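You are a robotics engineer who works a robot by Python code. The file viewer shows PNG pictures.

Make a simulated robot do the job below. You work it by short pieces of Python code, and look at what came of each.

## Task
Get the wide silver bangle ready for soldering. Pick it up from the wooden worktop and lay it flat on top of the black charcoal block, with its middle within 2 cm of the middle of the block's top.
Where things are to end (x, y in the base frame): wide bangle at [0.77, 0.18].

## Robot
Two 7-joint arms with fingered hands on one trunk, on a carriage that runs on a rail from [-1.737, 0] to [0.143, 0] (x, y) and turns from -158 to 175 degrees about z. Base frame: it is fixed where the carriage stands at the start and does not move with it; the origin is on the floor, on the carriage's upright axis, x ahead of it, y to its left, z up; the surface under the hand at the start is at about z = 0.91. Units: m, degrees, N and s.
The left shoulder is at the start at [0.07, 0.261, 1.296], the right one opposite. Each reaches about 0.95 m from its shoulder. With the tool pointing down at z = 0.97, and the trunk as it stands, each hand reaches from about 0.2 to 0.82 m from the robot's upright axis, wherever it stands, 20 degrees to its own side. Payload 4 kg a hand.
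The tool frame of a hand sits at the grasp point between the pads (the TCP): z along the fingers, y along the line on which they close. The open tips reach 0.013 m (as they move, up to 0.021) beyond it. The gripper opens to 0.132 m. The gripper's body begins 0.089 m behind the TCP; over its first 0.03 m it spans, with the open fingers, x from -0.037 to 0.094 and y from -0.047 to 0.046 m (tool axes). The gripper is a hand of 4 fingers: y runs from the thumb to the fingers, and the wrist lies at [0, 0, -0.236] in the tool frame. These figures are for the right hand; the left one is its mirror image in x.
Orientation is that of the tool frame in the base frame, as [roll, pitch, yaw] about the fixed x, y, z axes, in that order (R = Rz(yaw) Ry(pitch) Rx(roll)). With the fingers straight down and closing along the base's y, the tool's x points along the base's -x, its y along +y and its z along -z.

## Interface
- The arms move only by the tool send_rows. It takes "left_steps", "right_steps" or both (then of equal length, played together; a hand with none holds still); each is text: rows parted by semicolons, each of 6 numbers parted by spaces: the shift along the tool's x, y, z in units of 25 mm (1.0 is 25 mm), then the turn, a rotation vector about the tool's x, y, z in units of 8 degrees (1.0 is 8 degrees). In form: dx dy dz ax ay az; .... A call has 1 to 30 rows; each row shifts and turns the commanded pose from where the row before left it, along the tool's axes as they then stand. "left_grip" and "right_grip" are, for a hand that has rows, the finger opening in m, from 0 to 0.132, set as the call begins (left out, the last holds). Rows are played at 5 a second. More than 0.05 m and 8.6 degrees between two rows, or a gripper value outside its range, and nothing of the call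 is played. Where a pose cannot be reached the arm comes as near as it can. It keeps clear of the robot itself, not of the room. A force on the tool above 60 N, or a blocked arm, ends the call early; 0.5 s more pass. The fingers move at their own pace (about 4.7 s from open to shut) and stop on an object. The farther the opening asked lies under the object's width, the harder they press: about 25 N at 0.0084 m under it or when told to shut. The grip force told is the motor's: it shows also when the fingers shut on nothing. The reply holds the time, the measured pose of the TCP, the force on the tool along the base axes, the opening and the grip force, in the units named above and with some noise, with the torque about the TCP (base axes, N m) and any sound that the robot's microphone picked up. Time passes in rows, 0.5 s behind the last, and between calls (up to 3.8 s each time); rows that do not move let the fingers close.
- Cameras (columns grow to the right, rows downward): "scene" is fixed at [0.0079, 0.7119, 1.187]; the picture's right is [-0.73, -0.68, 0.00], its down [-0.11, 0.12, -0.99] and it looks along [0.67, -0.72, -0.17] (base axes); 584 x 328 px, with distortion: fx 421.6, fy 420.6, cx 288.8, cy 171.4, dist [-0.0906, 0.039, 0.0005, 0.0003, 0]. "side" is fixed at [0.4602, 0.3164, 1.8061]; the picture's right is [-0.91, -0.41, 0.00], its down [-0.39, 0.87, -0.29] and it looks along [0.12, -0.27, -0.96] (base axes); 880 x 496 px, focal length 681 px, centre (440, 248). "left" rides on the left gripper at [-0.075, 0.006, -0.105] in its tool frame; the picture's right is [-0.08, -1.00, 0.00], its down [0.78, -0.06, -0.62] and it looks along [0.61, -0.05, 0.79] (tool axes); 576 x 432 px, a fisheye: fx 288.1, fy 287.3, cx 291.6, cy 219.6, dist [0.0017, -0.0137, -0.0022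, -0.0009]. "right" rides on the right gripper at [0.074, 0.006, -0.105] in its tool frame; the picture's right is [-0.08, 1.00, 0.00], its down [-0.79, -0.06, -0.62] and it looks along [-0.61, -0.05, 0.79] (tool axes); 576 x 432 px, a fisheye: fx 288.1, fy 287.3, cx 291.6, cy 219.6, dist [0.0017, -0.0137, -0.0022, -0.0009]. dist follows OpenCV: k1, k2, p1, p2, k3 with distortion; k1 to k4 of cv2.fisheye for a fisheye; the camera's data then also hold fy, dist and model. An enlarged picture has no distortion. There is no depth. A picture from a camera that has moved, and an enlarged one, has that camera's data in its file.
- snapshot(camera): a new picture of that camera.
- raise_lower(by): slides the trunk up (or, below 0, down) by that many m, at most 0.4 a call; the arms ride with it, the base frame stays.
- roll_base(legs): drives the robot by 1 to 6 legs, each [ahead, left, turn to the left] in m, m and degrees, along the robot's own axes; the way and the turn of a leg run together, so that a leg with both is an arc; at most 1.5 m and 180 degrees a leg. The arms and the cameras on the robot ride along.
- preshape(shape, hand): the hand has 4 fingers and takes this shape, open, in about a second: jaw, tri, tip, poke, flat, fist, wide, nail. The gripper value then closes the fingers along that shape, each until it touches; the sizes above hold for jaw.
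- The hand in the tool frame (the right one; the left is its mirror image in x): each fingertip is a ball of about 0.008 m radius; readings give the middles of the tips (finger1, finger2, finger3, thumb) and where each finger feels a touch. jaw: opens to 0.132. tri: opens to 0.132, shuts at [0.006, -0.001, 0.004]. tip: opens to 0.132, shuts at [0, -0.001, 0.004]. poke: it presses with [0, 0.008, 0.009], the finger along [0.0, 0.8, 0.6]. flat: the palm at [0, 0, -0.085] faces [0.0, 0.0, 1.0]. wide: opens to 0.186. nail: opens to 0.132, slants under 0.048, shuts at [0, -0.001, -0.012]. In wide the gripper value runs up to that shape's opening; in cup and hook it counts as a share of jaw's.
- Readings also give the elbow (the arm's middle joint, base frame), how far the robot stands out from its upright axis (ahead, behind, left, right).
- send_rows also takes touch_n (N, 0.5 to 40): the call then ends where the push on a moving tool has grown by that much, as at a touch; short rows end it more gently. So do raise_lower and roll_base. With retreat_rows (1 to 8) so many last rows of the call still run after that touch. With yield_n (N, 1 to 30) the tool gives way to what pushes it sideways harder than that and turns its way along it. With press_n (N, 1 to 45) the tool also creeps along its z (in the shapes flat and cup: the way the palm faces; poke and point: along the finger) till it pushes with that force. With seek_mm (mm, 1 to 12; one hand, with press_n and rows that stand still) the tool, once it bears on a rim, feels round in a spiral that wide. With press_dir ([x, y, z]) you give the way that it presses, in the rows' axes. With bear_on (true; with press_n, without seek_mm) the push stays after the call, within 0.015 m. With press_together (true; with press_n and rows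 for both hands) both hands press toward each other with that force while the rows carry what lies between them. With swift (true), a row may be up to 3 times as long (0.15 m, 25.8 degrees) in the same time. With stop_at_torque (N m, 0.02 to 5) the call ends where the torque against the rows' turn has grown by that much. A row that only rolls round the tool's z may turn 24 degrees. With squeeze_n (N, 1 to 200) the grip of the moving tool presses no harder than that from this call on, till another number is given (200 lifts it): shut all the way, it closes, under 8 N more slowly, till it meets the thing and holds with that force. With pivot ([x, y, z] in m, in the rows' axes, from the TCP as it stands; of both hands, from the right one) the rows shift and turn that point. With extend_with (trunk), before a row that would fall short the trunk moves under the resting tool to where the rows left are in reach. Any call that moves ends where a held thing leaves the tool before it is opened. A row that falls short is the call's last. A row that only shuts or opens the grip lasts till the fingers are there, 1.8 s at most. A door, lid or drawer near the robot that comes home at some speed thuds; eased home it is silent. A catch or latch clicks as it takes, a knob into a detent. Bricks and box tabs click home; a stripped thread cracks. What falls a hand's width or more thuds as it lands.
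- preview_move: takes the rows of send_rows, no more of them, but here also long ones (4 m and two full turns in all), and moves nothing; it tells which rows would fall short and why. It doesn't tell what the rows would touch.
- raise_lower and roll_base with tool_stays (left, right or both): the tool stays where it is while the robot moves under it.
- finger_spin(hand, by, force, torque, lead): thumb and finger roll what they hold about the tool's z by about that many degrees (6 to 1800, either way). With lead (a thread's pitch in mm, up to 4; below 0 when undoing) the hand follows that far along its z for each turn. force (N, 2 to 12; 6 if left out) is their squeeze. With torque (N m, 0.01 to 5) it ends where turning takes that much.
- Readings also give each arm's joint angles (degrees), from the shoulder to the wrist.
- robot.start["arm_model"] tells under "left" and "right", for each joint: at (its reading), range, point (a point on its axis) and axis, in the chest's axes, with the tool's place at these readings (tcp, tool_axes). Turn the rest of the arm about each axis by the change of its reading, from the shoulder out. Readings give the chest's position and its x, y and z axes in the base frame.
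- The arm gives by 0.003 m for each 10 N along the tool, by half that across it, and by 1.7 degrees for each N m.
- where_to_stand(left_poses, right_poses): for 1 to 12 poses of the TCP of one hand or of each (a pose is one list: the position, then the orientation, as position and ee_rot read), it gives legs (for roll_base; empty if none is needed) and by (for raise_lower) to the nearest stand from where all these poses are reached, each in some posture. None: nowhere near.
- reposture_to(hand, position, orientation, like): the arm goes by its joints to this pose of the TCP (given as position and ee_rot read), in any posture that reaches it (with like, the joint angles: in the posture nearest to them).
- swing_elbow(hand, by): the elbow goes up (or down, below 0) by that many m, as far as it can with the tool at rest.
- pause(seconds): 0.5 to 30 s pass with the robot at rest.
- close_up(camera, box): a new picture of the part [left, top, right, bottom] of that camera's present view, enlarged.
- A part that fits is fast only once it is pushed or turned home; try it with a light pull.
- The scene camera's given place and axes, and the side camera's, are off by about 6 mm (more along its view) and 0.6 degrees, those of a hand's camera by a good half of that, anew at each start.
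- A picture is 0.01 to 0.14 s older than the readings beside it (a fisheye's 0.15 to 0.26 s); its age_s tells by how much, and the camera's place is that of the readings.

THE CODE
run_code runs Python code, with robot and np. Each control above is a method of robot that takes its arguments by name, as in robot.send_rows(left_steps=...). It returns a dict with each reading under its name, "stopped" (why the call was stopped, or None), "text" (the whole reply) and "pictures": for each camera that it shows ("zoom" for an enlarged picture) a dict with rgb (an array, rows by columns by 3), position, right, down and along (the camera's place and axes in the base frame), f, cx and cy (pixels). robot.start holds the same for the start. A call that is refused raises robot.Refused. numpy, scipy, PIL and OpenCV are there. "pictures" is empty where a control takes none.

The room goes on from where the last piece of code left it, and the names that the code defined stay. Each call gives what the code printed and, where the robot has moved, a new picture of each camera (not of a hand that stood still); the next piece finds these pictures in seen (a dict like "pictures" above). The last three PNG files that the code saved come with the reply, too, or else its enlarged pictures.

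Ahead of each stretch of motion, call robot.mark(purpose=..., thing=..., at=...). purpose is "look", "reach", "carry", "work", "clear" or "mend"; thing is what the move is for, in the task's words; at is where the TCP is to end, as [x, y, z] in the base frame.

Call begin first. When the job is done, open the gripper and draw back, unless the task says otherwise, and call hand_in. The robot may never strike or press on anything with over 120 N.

Request:
begin()

```text
The code runs in /workdir/runs/start0.
clock: 0.0
left_position: [0.5239, 0.4192, 1.1184]
left_ee_rot: [-179.9, 0.0, -179.9]
left_ft_force: [-0.3, 0.1, 0.5]
left_ft_torque: [0.02, 0.0, 0.02]
left_grip_width: 0.132
left_grip_force: 0.1
left_shape: jaw
left_fingertips: [[-0.0235, 0.0735, 0.0044], [-0.0001, 0.0742, 0.005], [0.0238, 0.0737, 0.0046], [0.0005, -0.076, 0.0028]]
left_joint angles: [93.9, 67.0, -85.9, 92.7, -88.1, 97.5, -64.0]
left_elbow: [0.2439, 0.5936, 1.3098]
right_position: [0.5576, -0.0143, 1.1888]
right_ee_rot: [180.0, 0.0, -180.0]
right_ft_force: [0.6, 0.0, 0.5]
right_ft_torque: [-0.03, -0.02, 0.0]
right_grip_width: 0.1318
right_grip_force: 0.0
right_shape: jaw
right_fingertips: [[0.0228, 0.0741, 0.0052], [-0.0007, 0.074, 0.0048], [-0.0234, 0.0742, 0.0055], [-0.0001, -0.0744, 0.0036]]
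right_joint angles: [89.9, 12.8, -69.1, 98.0, 93.0, -110.7, -4.2]
right_elbow: [0.4418, -0.3174, 1.3055]
trunk travel left (down, up): [-0.773, 0.167]
robot x, y, heading: [0.0008, -0.0002, -0.0]
stands out: [0.624, 1.947, 0.66, 0.383]
chest position: [0.0002, 0.0008, 1.2963]
chest axes: [[1.0, 0.0, 0.0], [0.0, 1.0, 0.0], [0.0, 0.0, 1.0]]
at 0 s; pictures: scene, right, left, side
```

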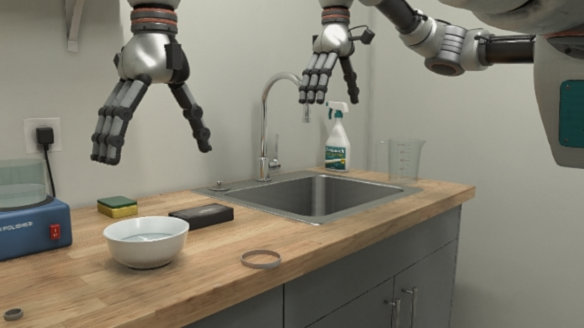

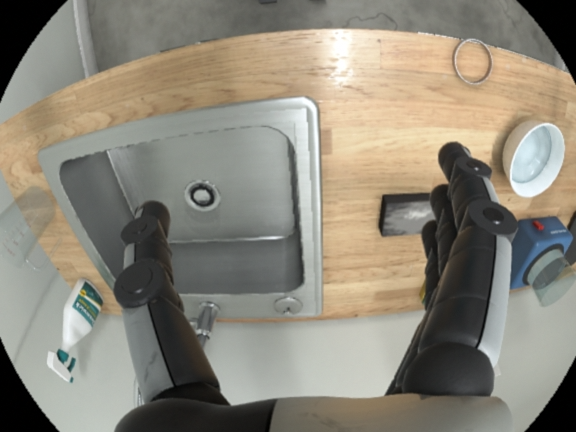

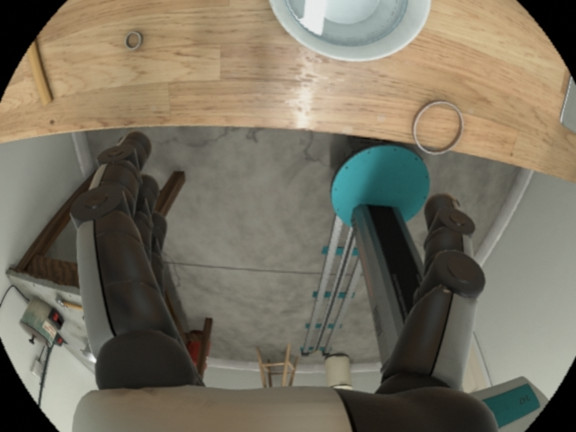

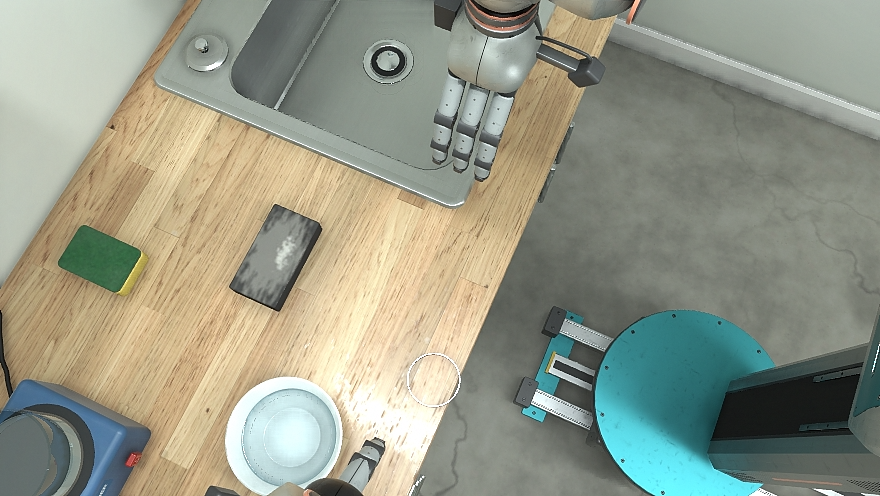

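```python
from PIL import Image
import cv2
S=robot.start
for k,p in S['pictures'].items():
    print(k,{a:b for a,b in p.items() if a!='rgb'})
z1=robot.close_up(camera='side',box=[385,335,485,425])['pictures']['zoom']
z2=robot.close_up(camera='scene',box=[220,230,310,290])['pictures']['zoom']
z3=robot.close_up(camera='side',box=[210,190,340,320])['pictures']['zoom']
for i,z in enumerate([z1,z2,z3]):
    print({a:b for a,b in z.items() if a!='rgb'},z['rgb'].shape)
    Image.fromarray(z['rgb']).save(f'z{i+1}.png')
print(S['arm_model'])
```

```text
scene {'position': array([0.0079, 0.7119, 1.187 ]), 'right': array([-0.7313, -0.6821,  0.    ]), 'down': array([-0.1137,  0.1218, -0.986 ]), 'along': array([ 0.6726, -0.721 , -0.1666]), 'f': 421.6, 'cx': 288.8, 'cy': 171.4, 'fy': 420.6, 'dist': array([-0.0906,  0.039 ,  0.0005,  0.0003,  0.    ]), 'model': 'radial', 'age_s': 0.11}
right {'position': array([ 0.4838, -0.0077,  1.2936]), 'right': array([ 7.600e-02,  9.971e-01, -1.000e-04]), 'down': array([ 0.7847, -0.0598,  0.617 ]), 'along': array([ 0.6152, -0.047 , -0.787 ]), 'f': 288.1, 'cx': 291.6, 'cy': 219.6, 'fy': 287.3, 'dist': array([ 0.0017, -0.0137, -0.0022, -0.0009]), 'model': 'fisheye', 'age_s': 0.216}
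left {'position': array([0.5965, 0.4249, 1.2233]), 'right': array([ 7.930e-02, -9.969e-01,  5.000e-04]), 'down': array([-0.7856, -0.0621,  0.6156]), 'along': array([-0.6136, -0.0492, -0.7881]), 'f': 288.1, 'cx': 291.6, 'cy': 219.6, 'fy': 287.3, 'dist': array([ 0.0017, -0.0137, -0.0022, -0.0009]), 'model': 'fisheye', 'age_s': 0.179}
side {'position': array([0.4602, 0.3164, 1.8061]), 'right': array([-0.9129, -0.4081,  0.    ]), 'down': array([-0.3904,  0.8733, -0.2916]), 'along': array([ 0.119 , -0.2662, -0.9565]), 'f': 681.4, 'cx': 440.0, 'cy': 248.0, 'age_s': 0.086}
{'position': array([0.4602, 0.3164, 1.8061]), 'right': array([-0.9129, -0.4081,  0.    ]), 'down': array([-0.3904,  0.8733, -0.2916]), 'along': array([ 0.119 , -0.2662, -0.9565]), 'f': 3755.1, 'cx': 467.6, 'cy': -479.5, 'age_s': 0.086} (496, 880, 3)
{'position': array([0.0079, 0.7119, 1.187 ]), 'right': array([-0.7313, -0.6821,  0.    ]), 'down': array([-0.1137,  0.1218, -0.986 ]), 'along': array([ 0.6726, -0.721 , -0.1666]), 'f': 2256.3, 'cx': 420.7, 'cy': -315.0, 'age_s': 0.11} (327, 584, 3)
{'position': array([0.4602, 0.3164, 1.8061]), 'right': array([-0.9129, -0.4081,  0.    ]), 'down': array([-0.3904,  0.8733, -0.2916]), 'along': array([ 0.119 , -0.2662, -0.9565]), 'f': 2599.7, 'cx': 1069.5, 'cy': 221.3, 'age_s': 0.086} (496, 880, 3)
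{'left': {'at': [93.88, 67.03, -85.94, 92.74, -88.11, 97.54, -64.03], 'range': [[-66.0, 170.0], [-23.0, 147.0], [-147.0, 147.0], [2.0, 144.0], [-164.0, 164.0], [-115.0, 115.0], [-172.0, 172.0]], 'point': [[0.07, 0.1879, 0.0], [0.07, 0.261, 0.0], [0.1135, 0.3639, 0.003], [0.2437, 0.5918, 0.014], [0.3515, 0.5743, 0.0289], [0.5236, 0.4188, 0.0584], [0.5236, 0.4188, 0.0034]], 'axis': [[0.0, -1.0, 0.0], [-0.0676, 0.0, 0.9977], [-0.3894, -0.9207, -0.0264], [0.1325, -0.0276, -0.9908], [-0.8918, 0.4329, -0.1313], [0.4367, 0.8996, 0.0], [-0.0001, 0.0, 1.0]], 'slides': [False, False, False, False, False, False, False], 'tcp': [0.5236, 0.4188, -0.1779], 'tool_axes': [[-1.0, -0.0013, -0.0001], [-0.0013, 1.0, 0.0], [0.0001, 0.0, -1.0]]}, 'right': {'at': [89.95, 12.77, -69.1, 98.05, 93.03, -110.67, -4.22], 'range': [[-66.0, 170.0], [-23.0, 147.0], [-147.0, 147.0], [2.0, 144.0], [-164.0, 164.0], [-115.0, 115.0], [-172.0, 172.0]], 'point': [[0.07, -0.188, 0.0], [0.07, -0.2611, 0.0], [0.179, -0.2858, -0.0001], [0.4399, -0.3149, 0.0108], [0.4782, -0.2191, 0.0497], [0.5581, -0.0141, 0.129], [0.5581, -0.0141, 0.074]], 'axis': [[0.0, -1.0, 0.0], [-0.0009, 0.0, -1.0], [0.9753, -0.221, -0.0009], [-0.078, -0.3479, 0.9343], [0.0682, 0.9331, 0.3532], [0.9974, -0.0727, -0.0004], [-0.0004, 0.0002, -1.0]], 'slides': [False, False, False, False, False, False, False], 'tcp': [0.558, -0.0141, -0.1073], 'tool_axes': [[-1.0, -0.0008, 0.0004], [-0.0008, 1.0, 0.0002], [-0.0004, 0.0002, -1.0]]}}
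at 0 s; pictures: z1.png, z2.png, z3.png
```

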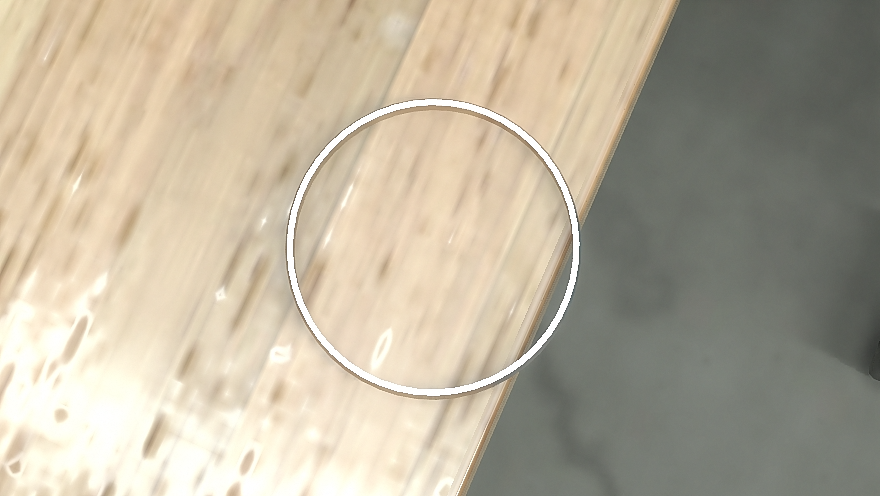

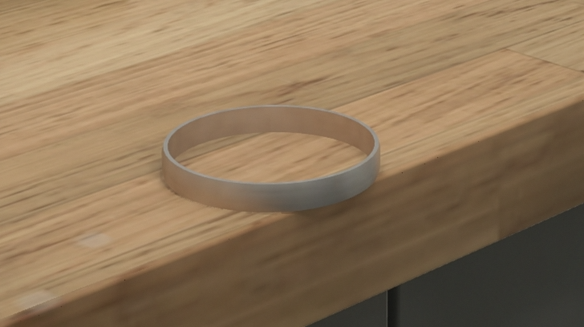

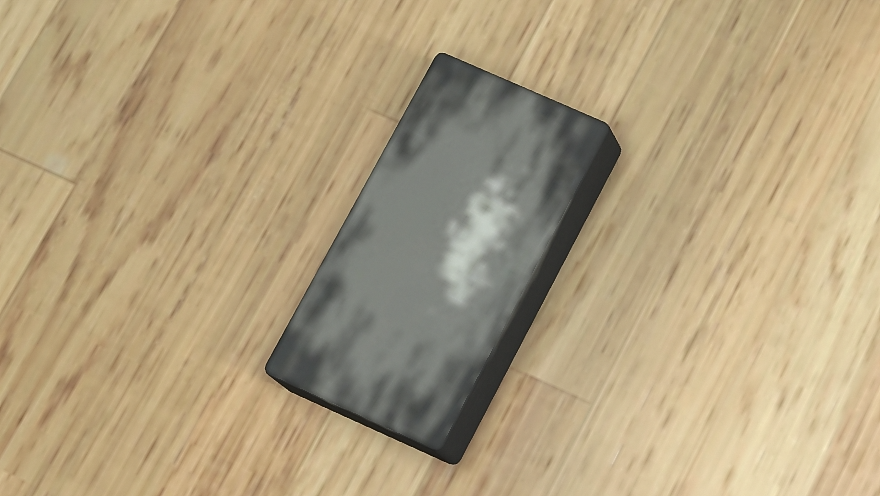

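```python
def ray(p,u,v):
    f=p['f'];fy=p.get('fy',f)
    K=np.array([[f,0,p['cx']],[0,fy,p['cy']],[0,0,1]])
    pt=np.array([[[u,v]]],float)
    if p.get('model')=='fisheye':
        x,y=cv2.fisheye.undistortPoints(pt,K,np.array(p['dist'],float))[0,0]
    elif p.get('model')=='radial':
        x,y=cv2.undistortPoints(pt,K,np.array(p['dist'],float))[0,0]
    else:
        x,y=(u-p['cx'])/f,(v-p['cy'])/fy
    d=x*np.array(p['right'])+y*np.array(p['down'])+np.array(p['along'])
    return np.array(p['position']),d/np.linalg.norm(d)
def onz(p,u,v,z):
    o,d=ray(p,u,v);return o+d*(z-o[2])/d[2]
def tri(rs):
    A=np.zeros((3,3));b=np.zeros(3)
    for o,d in rs:
        M=np.eye(3)-np.outer(d,d);A+=M;b+=M@o
    x=np.linalg.solve(A,b)
    return x,[round(float(np.linalg.norm(np.cross(x-o,d))),4) for o,d in rs]
def proj(p,X):
    X=np.atleast_2d(X)-np.array(p['position'])
    c=np.stack([X@np.array(p['right']),X@np.array(p['down']),X@np.array(p['along'])],1)
    f=p['f'];fy=p.get('fy',f)
    K=np.array([[f,0,p['cx']],[0,fy,p['cy']],[0,0,1]])
    if p.get('model')=='fisheye':
        return cv2.fisheye.projectPoints(c[None],np.zeros(3),np.zeros(3),K,np.array(p['dist'],float))[0].reshape(-1,2)
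    d=np.array(p['dist'],float) if p.get('model')=='radial' else np.zeros(5)
    return cv2.projectPoints(c,np.zeros(3),np.zeros(3),K,d)[0].reshape(-1,2)
np.set_printoptions(precision=4,suppress=True)
P=S['pictures']
print('bangle',tri([ray(z1,433,247),ray(z2,271,144)]))
print('bangle4',tri([ray(z1,433,247),ray(z2,271,144),ray(P['left'],438,128),ray(P['right'],473,61)]))
for z in (0.91,0.92):
    print(z,onz(z1,433,247,z),np.linalg.norm(onz(z1,286,247,z)-onz(z1,580,247,z)),onz(z2,271,144,z),onz(P['left'],438,128,z),onz(P['right'],473,61,z))
for z in (0.93,0.94):
    c=np.array([onz(z3,u,v,z) for u,v in [(440,51),(610,123),(441,452),(263,371)]]);print(c,c.mean(0))
print('edge',onz(z1,675,0,0.91),onz(z1,462,495,0.91))
print('bowl',onz(P['side'],283,436,0.97),onz(P['side'],342,436,0.97))
z4=robot.close_up(camera='left',box=[390,85,490,170])['pictures']['zoom']
z5=robot.close_up(camera='scene',box=[150,185,250,245])['pictures']['zoom']
z6=robot.close_up(camera='right',box=[435,25,515,100])['pictures']['zoom']
for i,z in enumerate([z4,z5,z6]):
    print({a:b for a,b in z.items() if a!='rgb'},z['rgb'].shape)
    Image.fromarray(z['rgb']).save(f'z{i+4}.png')
```

```text
bangle (array([0.5087, 0.2383, 0.922 ]), [0.0048, 0.0048])
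bangle4 (array([0.5107, 0.2405, 0.9215]), [0.0077, 0.0018, 0.0036, 0.0034])
0.91 [0.5061 0.2337 0.91  ] 0.06926185902111674 [0.5345 0.2208 0.91  ] [0.5093 0.2376 0.91  ] [0.5142 0.251  0.91  ]
0.92 [0.5056 0.2346 0.92  ] 0.06848893346569764 [0.5154 0.2385 0.92  ] [0.5121 0.2435 0.92  ] [0.5134 0.2443 0.92  ]
[[0.8019 0.1065 0.93  ]
 [0.7337 0.106  0.93  ]
 [0.7323 0.2361 0.93  ]
 [0.802  0.236  0.93  ]] [0.7675 0.1711 0.93  ]
[[0.798  0.1089 0.94  ]
 [0.7305 0.1084 0.94  ]
 [0.7291 0.237  0.94  ]
 [0.7981 0.2369 0.94  ]] [0.764  0.1728 0.94  ]
edge [0.4771 0.1566 0.91  ] [0.4767 0.2826 0.91  ]
bowl [0.6389 0.3719 0.97  ] [0.5752 0.3434 0.97  ]
{'position': array([0.5965, 0.4249, 1.2233]), 'right': array([ 0.0793, -0.9969,  0.0005]), 'down': array([-0.7856, -0.0621,  0.6156]), 'along': array([-0.6136, -0.0492, -0.7881]), 'f': 1028.7, 'cx': -369.7, 'cy': 702.8, 'age_s': 0.179} (576, 576, 3)
{'position': array([0.0079, 0.7119, 1.187 ]), 'right': array([-0.7313, -0.6821,  0.    ]), 'down': array([-0.1137,  0.1218, -0.986 ]), 'along': array([ 0.6726, -0.721 , -0.1666]), 'f': 2262.9, 'cx': 773.3, 'cy': -73.5, 'age_s': 0.11} (327, 584, 3)
{'position': array([ 0.4838, -0.0077,  1.2936]), 'right': array([ 0.076 ,  0.9971, -0.0001]), 'down': array([ 0.7847, -0.0598,  0.617 ]), 'along': array([ 0.6152, -0.047 , -0.787 ]), 'f': 791.1, 'cx': -461.7, 'cy': 933.8, 'age_s': 0.216} (576, 576, 3)
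at 0 s; pictures: z4.png, z5.png, z6.png
```

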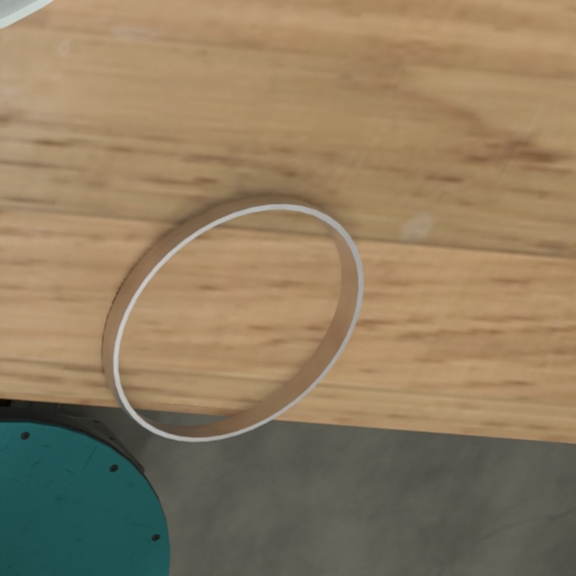

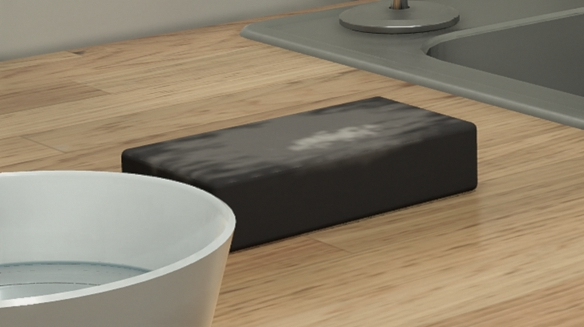

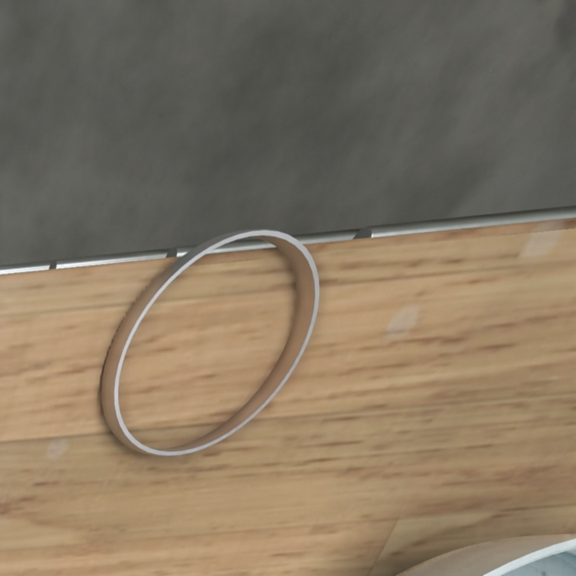

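```python
z7=robot.close_up(camera='right',box=[365,175,455,255])['pictures']['zoom']
z8=robot.close_up(camera='scene',box=[0,140,200,328])['pictures']['zoom']
z9=robot.close_up(camera='left',box=[20,0,200,140])['pictures']['zoom']
for i,z in enumerate([z7,z8,z9]):
    Image.fromarray(z['rgb']).save(f'z{i+7}.png')
print('blk corner',tri([ray(z3,610,123),ray(z5,478,123)]),tri([ray(z3,440,51),ray(z5,379,95)]),tri([ray(z3,263,371),ray(z5,120,151)]))
print('blk bottom',tri([ray(z3,622,150),ray(z5,478,189)]))
print('small ring',onz(P['left'],134,41,0.915),np.linalg.norm(onz(P['left'],125,41,0.915)-onz(P['left'],143,41,0.915)))
rot=[180,0,180]
print(robot.where_to_stand(left_poses=[[0.512,0.243,0.93]+rot,[0.512,0.243,1.02]+rot,[0.77,0.18,1.01]+rot,[0.77,0.18,0.96]+rot])['text'])
p0=np.array(S['left_position'])
pts=[p0,[0.512,0.243,1.0],[0.512,0.243,0.93],[0.512,0.243,1.0],[0.70,0.19,1.0],[0.77,0.18,1.0],[0.77,0.18,0.96]]
R=np.diag([-1,1,-1])
rows=';'.join(' '.join(f'{x:.4f}' for x in list(R.T@(np.array(b)-np.array(a))/0.025)+[0,0,0]) for a,b in zip(pts[:-1],pts[1:]))
print(robot.preview_move(left_steps=rows)['text'])
```

```text
blk corner (array([0.7317, 0.113 , 0.9452]), [0.0044, 0.0044]) (array([0.7984, 0.1139, 0.9462]), [0.0045, 0.0045]) (array([0.7989, 0.2417, 0.9458]), [0.0052, 0.0052])
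blk bottom (array([0.7321, 0.1135, 0.9163]), [0.0044, 0.0044])
small ring [0.5913 0.5977 0.915 ] 0.024187403471752585
legs: [[0.1408, 0.0, 0.0]]
by: 0.0
left hand would fall short: row 6 (row 6: joint 4 at its end (1 is at the shoulder); short by 0.039 m and 0.0 degrees; another posture of the arm reaches the last pose; with extend_with the robot looks for a place from which the rows are in reach)
left fingertips at the last pose, as now bent (base frame): [[0.793, 0.254, 0.955], [0.77, 0.254, 0.955], [0.747, 0.254, 0.955], [0.77, 0.104, 0.956]]
at 0 s; pictures: scene, side, z7.png, z8.png, z9.png
```

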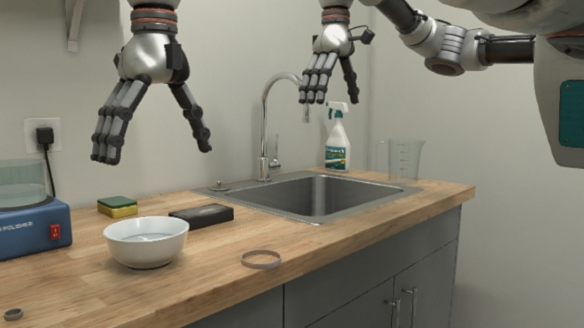

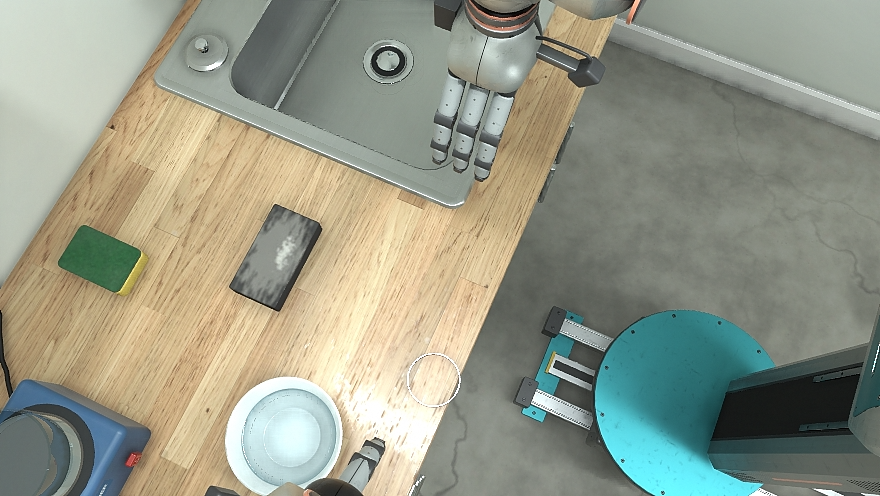

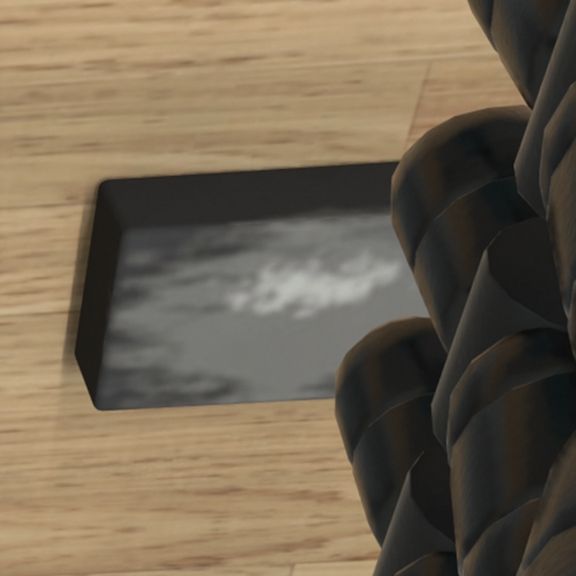

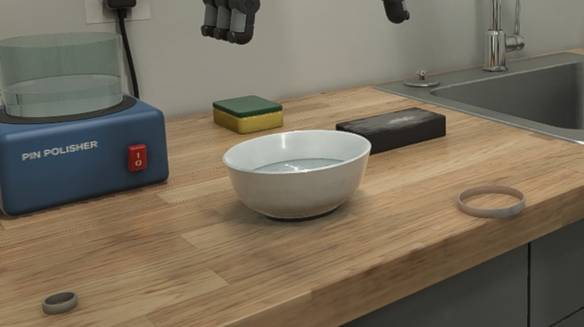

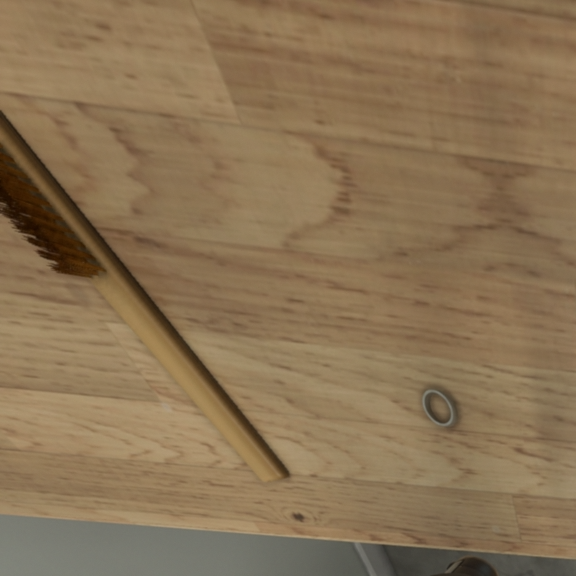

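```python
print('tap base',tri([ray(P['scene'],263,180),ray(P['right'],208,308)]))
for z in (1.10,1.13,1.16): print('spout',onz(P['scene'],306,121,z))
for y in (-0.10,-0.15,-0.2):
    for uv in [(306,121),(284,73)]:
        o,d=ray(P['scene'],*uv);print(y,uv,o+d*(y-o[1])/d[1])
print('drain',tri([ray(P['side'],388,61),ray(P['right'],202,195)]))
# ring top-rim fit in each zoom
def rimpts(z,mask):
    v,u=np.nonzero(mask);return np.stack([u,v],1).astype(float)
def circ(z,uv,h):
    X=np.array([onz(z,u,v,h)[:2] for u,v in uv[::max(1,len(uv)//600)]])
    w=np.ones(len(X),bool)
    for it in range(6):
        A=np.c_[2*X[w],np.ones(w.sum())];s=np.linalg.lstsq(A,(X[w]**2).sum(1),rcond=None)[0]
        r=np.sqrt(s[2]+s[0]**2+s[1]**2);e=np.abs(np.linalg.norm(X-s[:2],axis=1)-r)
        w=e<max(0.0015,np.percentile(e,75))
    return s[:2],round(r,4),round(float(e[w].mean()),5),int(w.sum())
def greymask(z,box,smax=35,vmin=150):
    hsv=cv2.cvtColor(z['rgb'],cv2.COLOR_RGB2HSV);m=(hsv[...,1]<smax)&(hsv[...,2]>vmin)
    mm=np.zeros_like(m);mm[box[1]:box[3],box[0]:box[2]]=True
    return m&mm
for h in (0.915,0.92,0.925):
    print(h,circ(z4,rimpts(z4,greymask(z4,[100,190,375,450])),h),circ(z6,rimpts(z6,greymask(z6,[100,270,330,465])),h))
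for h in (0.94,0.945):
    print(h,onz(z7,122,228,h),onz(z7,96,410,h))
print(onz(z7,100,180,0.912))
```

```text
tap base (array([ 1.0198, -0.2449,  0.9233]), [0.0008, 0.0008])
spout [ 1.1912 -0.6645  1.1   ]
spout [ 0.7832 -0.1899  1.13  ]
spout [0.3751 0.2847 1.16  ]
-0.1 (306, 121) [ 0.7059 -0.1     1.1357]
-0.1 (284, 73) [ 0.7825 -0.1     1.2585]
-0.15 (306, 121) [ 0.7489 -0.15    1.1325]
-0.15 (284, 73) [ 0.8302 -0.15    1.2629]
-0.2 (306, 121) [ 0.7919 -0.2     1.1294]
-0.2 (284, 73) [ 0.8779 -0.2     1.2673]
drain (array([ 0.8035, -0.2331,  0.7821]), [0.0047, 0.0047])
0.915 (array([0.5102, 0.238 ]), np.float64(0.0341), 0.00031, 741) (array([0.5146, 0.2506]), np.float64(0.0342), 0.00035, 888)
0.92 (array([0.5116, 0.241 ]), np.float64(0.0335), 0.00031, 741) (array([0.5142, 0.2472]), np.float64(0.0337), 0.00035, 888)
0.925 (array([0.513, 0.244]), np.float64(0.033), 0.0003, 741) (array([0.5138, 0.2438]), np.float64(0.0333), 0.00034, 888)
0.94 [0.7396 0.12   0.94  ] [0.8094 0.1211 0.94  ]
0.945 [0.736  0.1182 0.945 ] [0.8048 0.1193 0.945 ]
[0.7415 0.1211 0.912 ]
at 0 s; pictures: none, as the robot has not moved
```

```python
from scipy.spatial.transform import Rotation as Rot
robot.mark(purpose='reach',thing='wide silver bangle',at=[0.512,0.243,0.93])
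r=robot.roll_base(legs=[[0.11,0,0]],tool_stays='left')
print(r['text'])
def Rof(r): return Rot.from_euler('xyz',r['left_ee_rot'],degrees=True).as_matrix()
def rows_from(pts,R):
    return ';'.join(' '.join(f'{x:.4f}' for x in list(R.T@(np.array(b)-np.array(a))/0.025)+[0,0,0]) for a,b in zip(pts[:-1],pts[1:]))
def bez(cp,n):
    cp=[np.array(c,float) for c in cp]
    def ev(t):
        q=cp
        while len(q)>1:q=[a*(1-t)+b*t for a,b in zip(q[:-1],q[1:])]
        return q[0]
    T=np.linspace(0,1,400);X=np.array([ev(t) for t in T]);L=np.r_[0,np.cumsum(np.linalg.norm(np.diff(X,axis=0),axis=1))]
    s=(1-np.cos(np.linspace(0,np.pi,n+1)))/2*L[-1]
    return [ev(t) for t in np.interp(s,L,T)]
if r['stopped'] is None:
    p0=np.array(r['left_position']);R=Rof(r)
    pts=bez([p0,[0.514,0.26,1.09],[0.512,0.243,1.04],[0.512,0.243,0.975]],13)
    rows=rows_from(pts,R)
    pv=robot.preview_move(left_steps=rows)['text'];print(pv)
    if 'fall short' not in pv:
        r=robot.send_rows(left_steps=rows,left_grip=0.092);print(r['text'])
```

```text
clock: 3.0
left_position: [0.5242, 0.4176, 1.1182]
left_ee_rot: [-179.9, 0.0, -180.0]
left_ft_force: [-0.3, 0.4, -0.4]
left_ft_torque: [0.0, -0.01, -0.01]
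left_grip_width: 0.132
left_grip_force: 0.2
left_shape: jaw
left_fingertips: [[-0.0235, 0.0735, 0.0044], [-0.0001, 0.0742, 0.005], [0.0238, 0.0737, 0.0046], [0.0005, -0.076, 0.0028]]
left_joint angles: [92.6, 81.2, -83.3, 113.8, -85.8, 98.4, -57.0]
left_elbow: [0.267, 0.6222, 1.3031]
right_position: [0.6678, -0.0148, 1.189]
right_ee_rot: [180.0, 0.0, -180.0]
right_ft_force: [0.4, -0.8, -0.3]
right_ft_torque: [-0.02, 0.0, -0.02]
right_grip_width: 0.1318
right_grip_force: 0.1
right_shape: jaw
right_fingertips: [[0.0228, 0.0741, 0.0052], [-0.0007, 0.074, 0.0048], [-0.0234, 0.0742, 0.0055], [-0.0001, -0.0744, 0.0036]]
right_joint angles: [90.0, 12.8, -69.1, 98.0, 93.0, -110.7, -4.2]
right_elbow: [0.5529, -0.3175, 1.3091]
trunk travel left (down, up): [-0.773, 0.167]
robot x, y, heading: [0.1107, -0.0037, 0.1]
stands out: [0.597, 2.057, 0.694, 0.383]
chest position: [0.1099, 0.0001, 1.2952]
chest axes: [[1.0, -0.0015, 0.0003], [0.0015, 1.0, 0.0], [-0.0003, 0.0, 1.0]]
every row is in reach
left fingertips at the last pose, as now bent (base frame): [[0.535, 0.318, 0.97], [0.512, 0.318, 0.969], [0.489, 0.318, 0.969], [0.512, 0.168, 0.971]]
clock: 6.0
left_position: [0.512, 0.2439, 0.9723]
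left_ee_rot: [-179.9, 0.0, -180.0]
left_ft_force: [0.8, -0.1, 0.2]
left_ft_torque: [-0.01, -0.04, 0.02]
left_grip_width: 0.091
left_grip_force: 0.1
left_shape: jaw
left_fingertips: [[-0.023, 0.0537, 0.0063], [0.0001, 0.0533, 0.0056], [0.0239, 0.054, 0.0055], [-0.0002, -0.0549, 0.0041]]
left_joint angles: [78.7, 56.9, -91.4, 121.4, -100.9, 84.0, -24.8]
left_elbow: [0.4083, 0.5564, 1.2486]
right_position: [0.6681, -0.0148, 1.1889]
right_ee_rot: [180.0, 0.0, -180.0]
right_ft_force: [0.4, -0.1, 0.3]
right_ft_torque: [0.02, 0.02, 0.0]
right_grip_width: 0.1318
right_grip_force: 0.1
right_shape: jaw
right_fingertips: [[0.0228, 0.0741, 0.0052], [-0.0007, 0.074, 0.0048], [-0.0234, 0.0742, 0.0055], [-0.0001, -0.0744, 0.0036]]
right_joint angles: [90.0, 12.8, -69.1, 98.0, 93.0, -110.7, -4.2]
right_elbow: [0.5529, -0.3175, 1.3091]
left joints allow a turn about the tool's z of: [150.0, -200.0]
trunk travel left (down, up): [-0.773, 0.167]
robot x, y, heading: [0.1109, -0.0037, 0.1]
stands out: [0.598, 2.057, 0.624, 0.382]
chest position: [0.1103, 0.0002, 1.295]
chest axes: [[1.0, -0.0015, 0.0001], [0.0015, 1.0, -0.0001], [-0.0001, 0.0001, 1.0]]
at 6 s; pictures: scene, right, left, side
```

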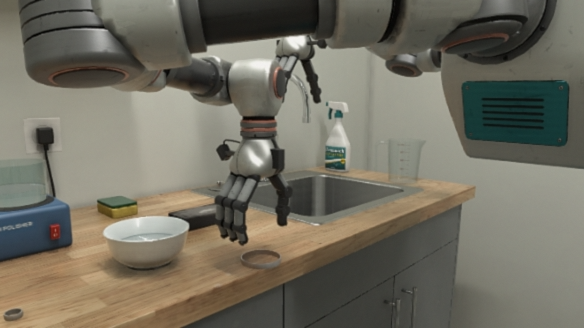

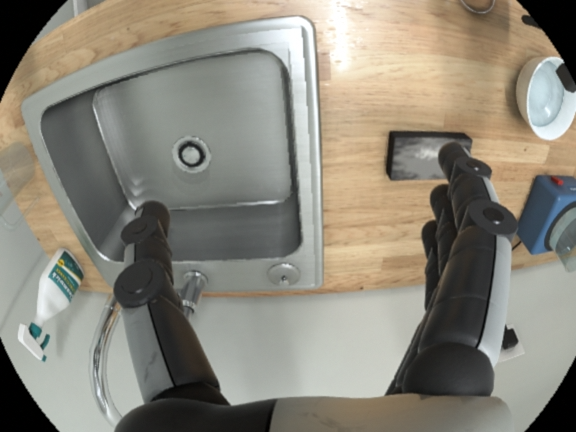

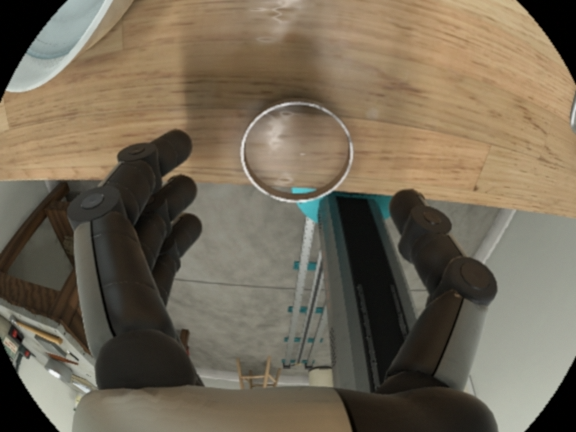

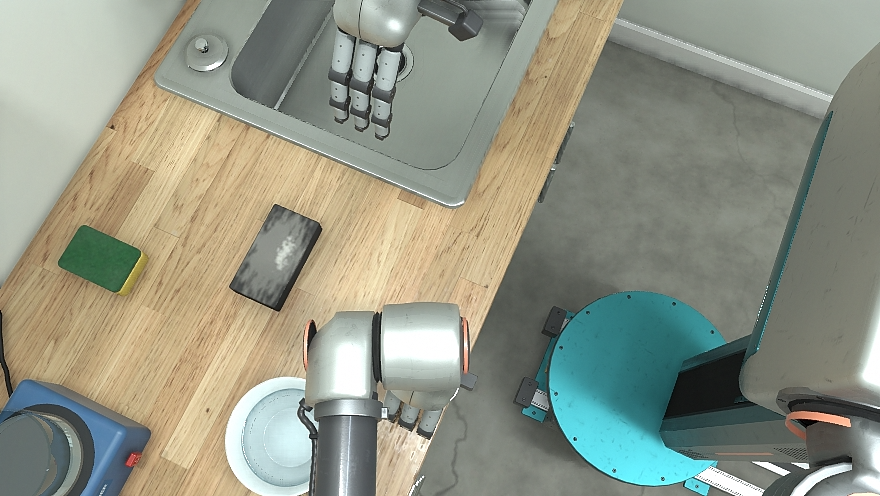

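```python
H=dict(seen)
za=robot.close_up(camera='left',box=[140,60,460,280])['pictures']['zoom']
zb=robot.close_up(camera='left',box=[225,85,370,220])['pictures']['zoom']
zc=robot.close_up(camera='scene',box=[200,195,320,280])['pictures']['zoom']
R=Rof(r);p0=np.array(r['left_position'])
tips=p0+np.array(r['left_fingertips'])@R.T
def draw(z,name,tips=None,ring=None,sc=2):
    im=cv2.resize(z['rgb'],None,fx=sc,fy=sc,interpolation=cv2.INTER_CUBIC)
    if tips is not None:
        for t in tips:
            uv=proj(z,t)[0];rad=z['f']*0.008/((t-z['position'])@z['along'])
            cv2.circle(im,tuple(int(round(x*sc)) for x in uv),int(rad*sc),(0,255,0),1)
    if ring is not None:
        c,rr=ring;a=np.linspace(0,2*np.pi,60)
        for uv in proj(z,np.array(c)+rr*np.c_[np.cos(a),np.sin(a),0*a]):
            cv2.circle(im,tuple(int(round(x*sc)) for x in uv),1,(255,0,0),-1)
    Image.fromarray(im).save(name)
for h in (0.915,0.92,0.925):
    print(h,circ(H['left'],np.array([[241,152],[353,152],[297,102],[297,202],[257,118],[337,118]],float),h))
draw(za,'a.png',tips,([0.512,0.243,0.921],0.0335));draw(zb,'b.png',None,([0.512,0.243,0.921],0.0335));draw(zc,'c.png',tips,([0.512,0.243,0.921],0.0335))
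```

```text
0.915 (array([0.5095, 0.2401]), np.float64(0.0348), 0.00018, 6)
0.92 (array([0.5119, 0.2403]), np.float64(0.0338), 0.00018, 6)
0.925 (array([0.5142, 0.2406]), np.float64(0.0327), 0.00017, 6)
at 6 s; pictures: a.png, b.png, c.png
```

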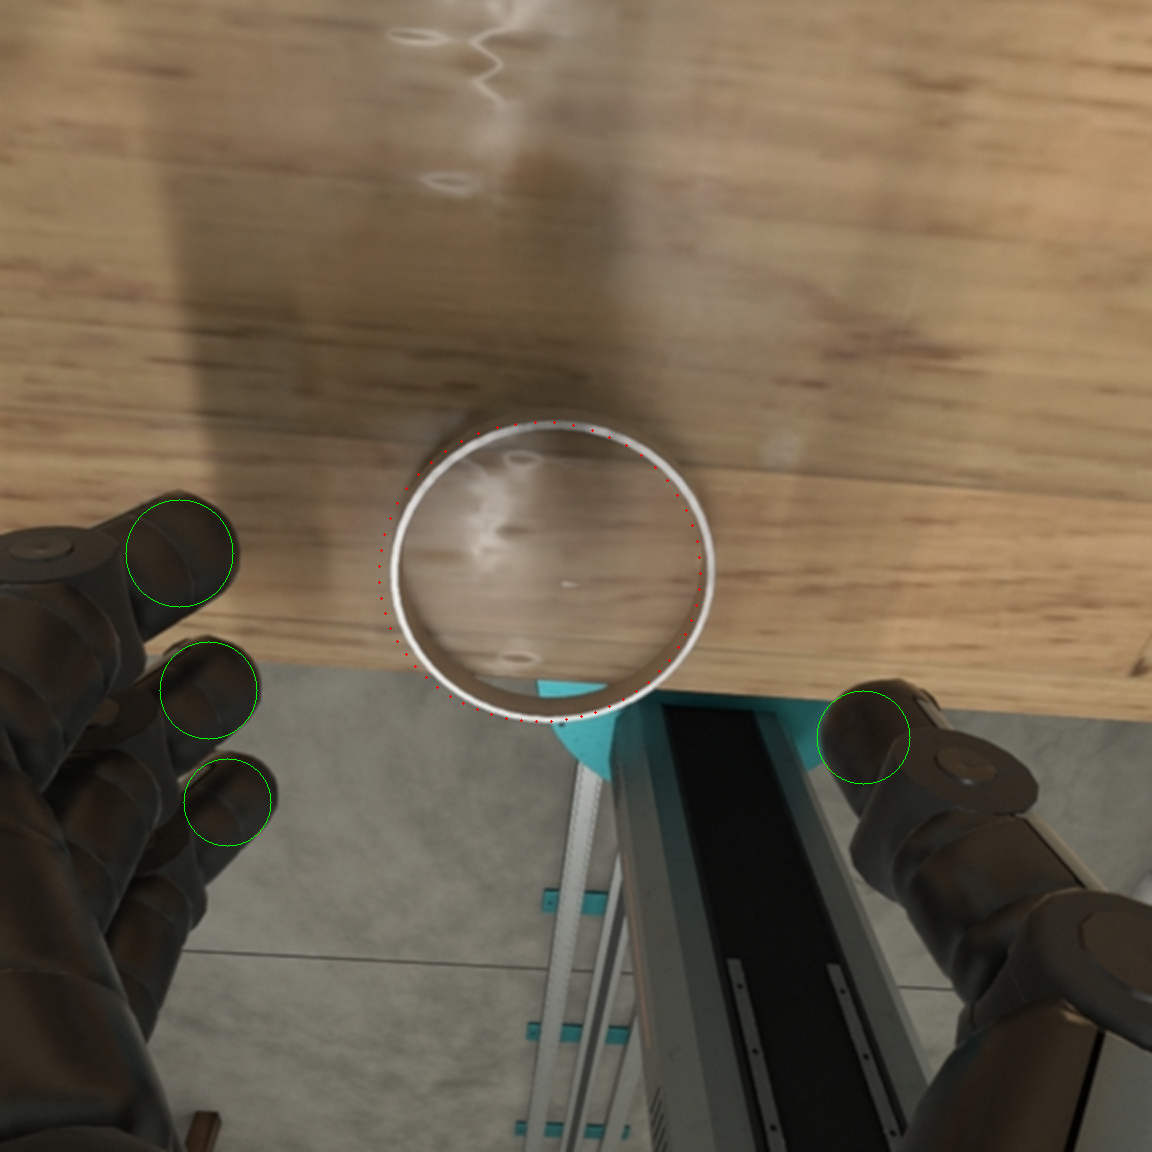

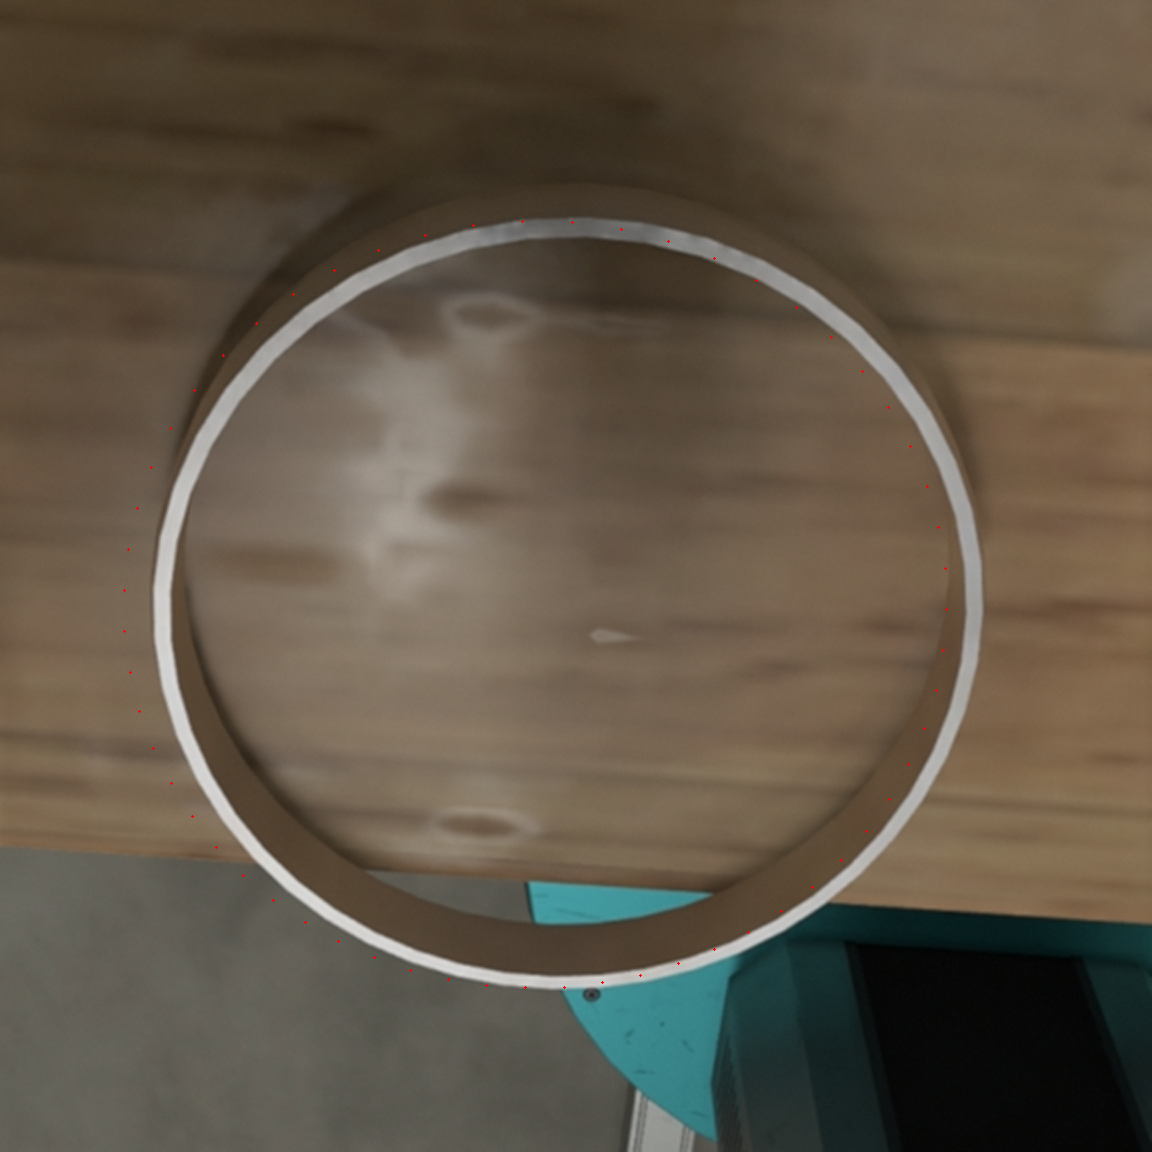

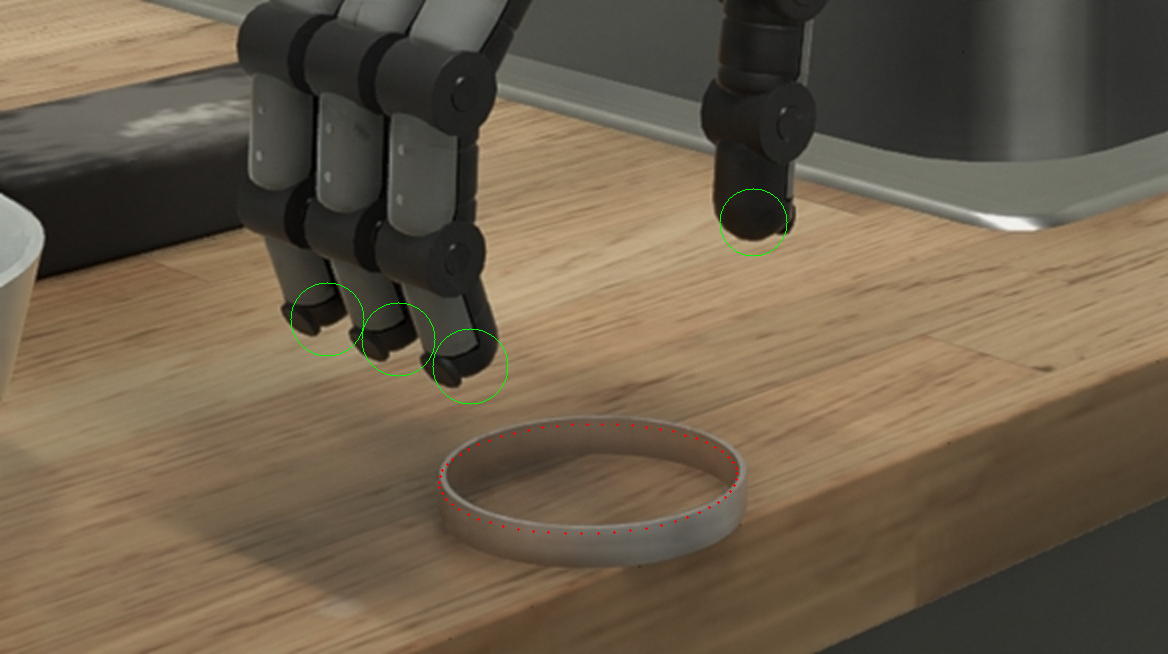

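```python
def rows_pose(pts,Rs):
    out=[]
    for i in range(len(pts)-1):
        d=Rs[i].T@(np.array(pts[i+1])-np.array(pts[i]))/0.025
        a=np.degrees(Rot.from_matrix(Rs[i].T@Rs[i+1]).as_rotvec())/8
        out.append(' '.join(f'{x:.4f}' for x in list(d)+list(a)))
    return ';'.join(out)
def show(r):
    print('\n'.join(l for l in r['text'].split('\n') if not l.startswith(('right','chest','stands','trunk'))));print('stopped:',r['stopped'])
robot.mark(purpose='reach',thing='wide silver bangle',at=[0.5102,0.2416,0.923])
p0=np.array(r['left_position']);R=Rof(r)
g=np.array([0.5102,0.2416])
zs=list(np.linspace(p0[2],0.933,9))+[0.930,0.928]+list(np.arange(0.927,0.9175,-0.001))
pts=[];Rs=[]
for i,z in enumerate(zs):
    t=min(1,i/6)
    pts.append(np.r_[p0[:2]*(1-t)+g*t,z]);Rs.append(R@Rot.from_rotvec([np.radians(-1.0*t),0,0]).as_matrix())
r=robot.send_rows(left_steps=rows_pose(pts,Rs),touch_n=2.5);show(r)
```

```text
clock: 10.2
left_position: [0.5107, 0.2407, 0.9231]
left_ee_rot: [179.3, 0.0, 179.9]
left_ft_force: [0.2, -0.3, 0.0]
left_ft_torque: [-0.03, -0.02, 0.0]
left_grip_width: 0.091
left_grip_force: 0.1
left_shape: jaw
left_fingertips: [[-0.023, 0.0537, 0.0063], [0.0001, 0.0533, 0.0056], [0.0239, 0.054, 0.0055], [0.0003, -0.0562, 0.0034]]
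left_joint angles: [74.8, 54.9, -95.0, 119.1, -106.7, 79.8, -23.8]
left_elbow: [0.4126, 0.5471, 1.2321]
left joints allow a turn about the tool's z of: [150.0, -200.0]
robot x, y, heading: [0.1109, -0.0037, 0.1]
stopped in row 19 (left hand): the force on the tool changed by as much as was asked; the commanded pose now lies on the row's line, as far along as the tool got
stopped: stopped in row 19 (left hand): the force on the tool changed by as much as was asked; the commanded pose now lies on the row's line, as far along as the tool got
at 10 s; pictures: scene, left, side
```

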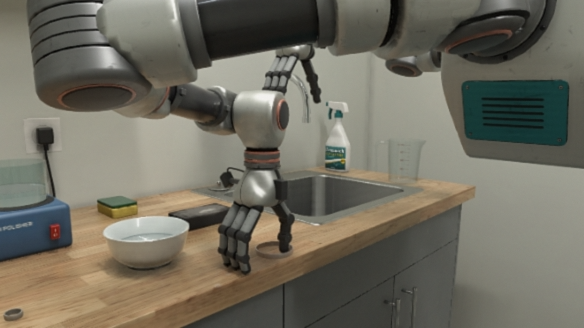

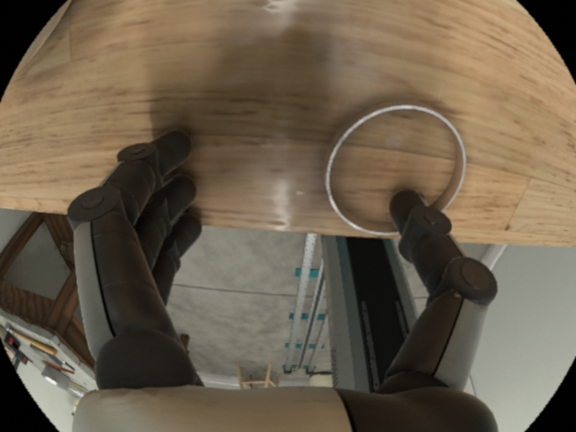

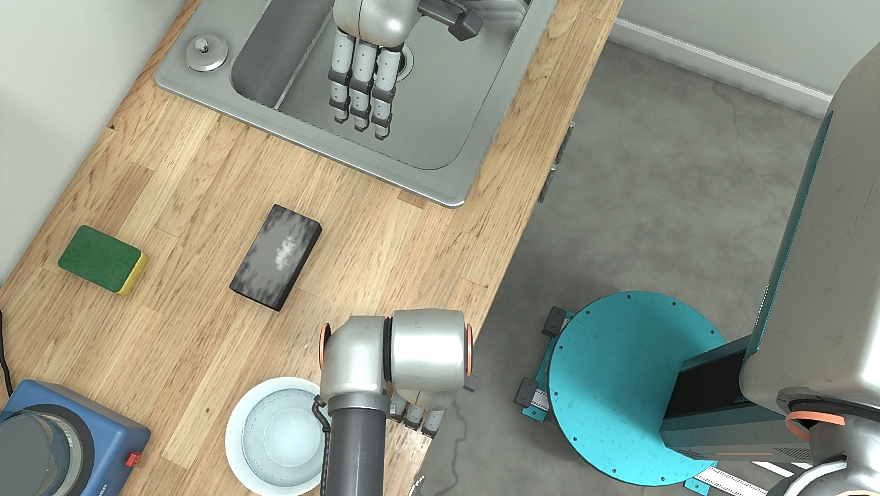

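```python
G=dict(seen)
za=robot.close_up(camera='left',box=[305,85,485,255])['pictures']['zoom']
zc=robot.close_up(camera='scene',box=[205,210,325,290])['pictures']['zoom']
R=Rof(r);p0=np.array(r['left_position'])
tips=p0+np.array(r['left_fingertips'])@R.T
print(tips)
for h in (0.917,0.919,0.921):
    c=circ(za,rimpts(za,greymask(za,[0,0,576,500],smax=40,vmin=140)),h);print(h,c)
c=circ(za,rimpts(za,greymask(za,[0,0,576,500],smax=40,vmin=140)),0.919)
print('edge',onz(G['left'],240,229,0.91),onz(G['left'],520,244,0.91))
draw(za,'a.png',tips,(np.r_[c[0],0.919],c[1]));draw(zc,'c.png',None,(np.r_[c[0],0.919],c[1]))
```

```text
[[0.5338 0.2944 0.9175]
 [0.5107 0.2941 0.9182]
 [0.4869 0.2948 0.9183]
 [0.5103 0.1845 0.919 ]]
0.917 (array([0.5253, 0.1934]), np.float64(0.0338), 0.00033, 584)
0.919 (array([0.5263, 0.1944]), np.float64(0.0332), 0.00032, 584)
0.921 (array([0.5274, 0.1953]), np.float64(0.0325), 0.00031, 584)
edge [0.4827 0.2678 0.91  ] [0.4835 0.0753 0.91  ]
at 10 s; pictures: a.png, c.png
```

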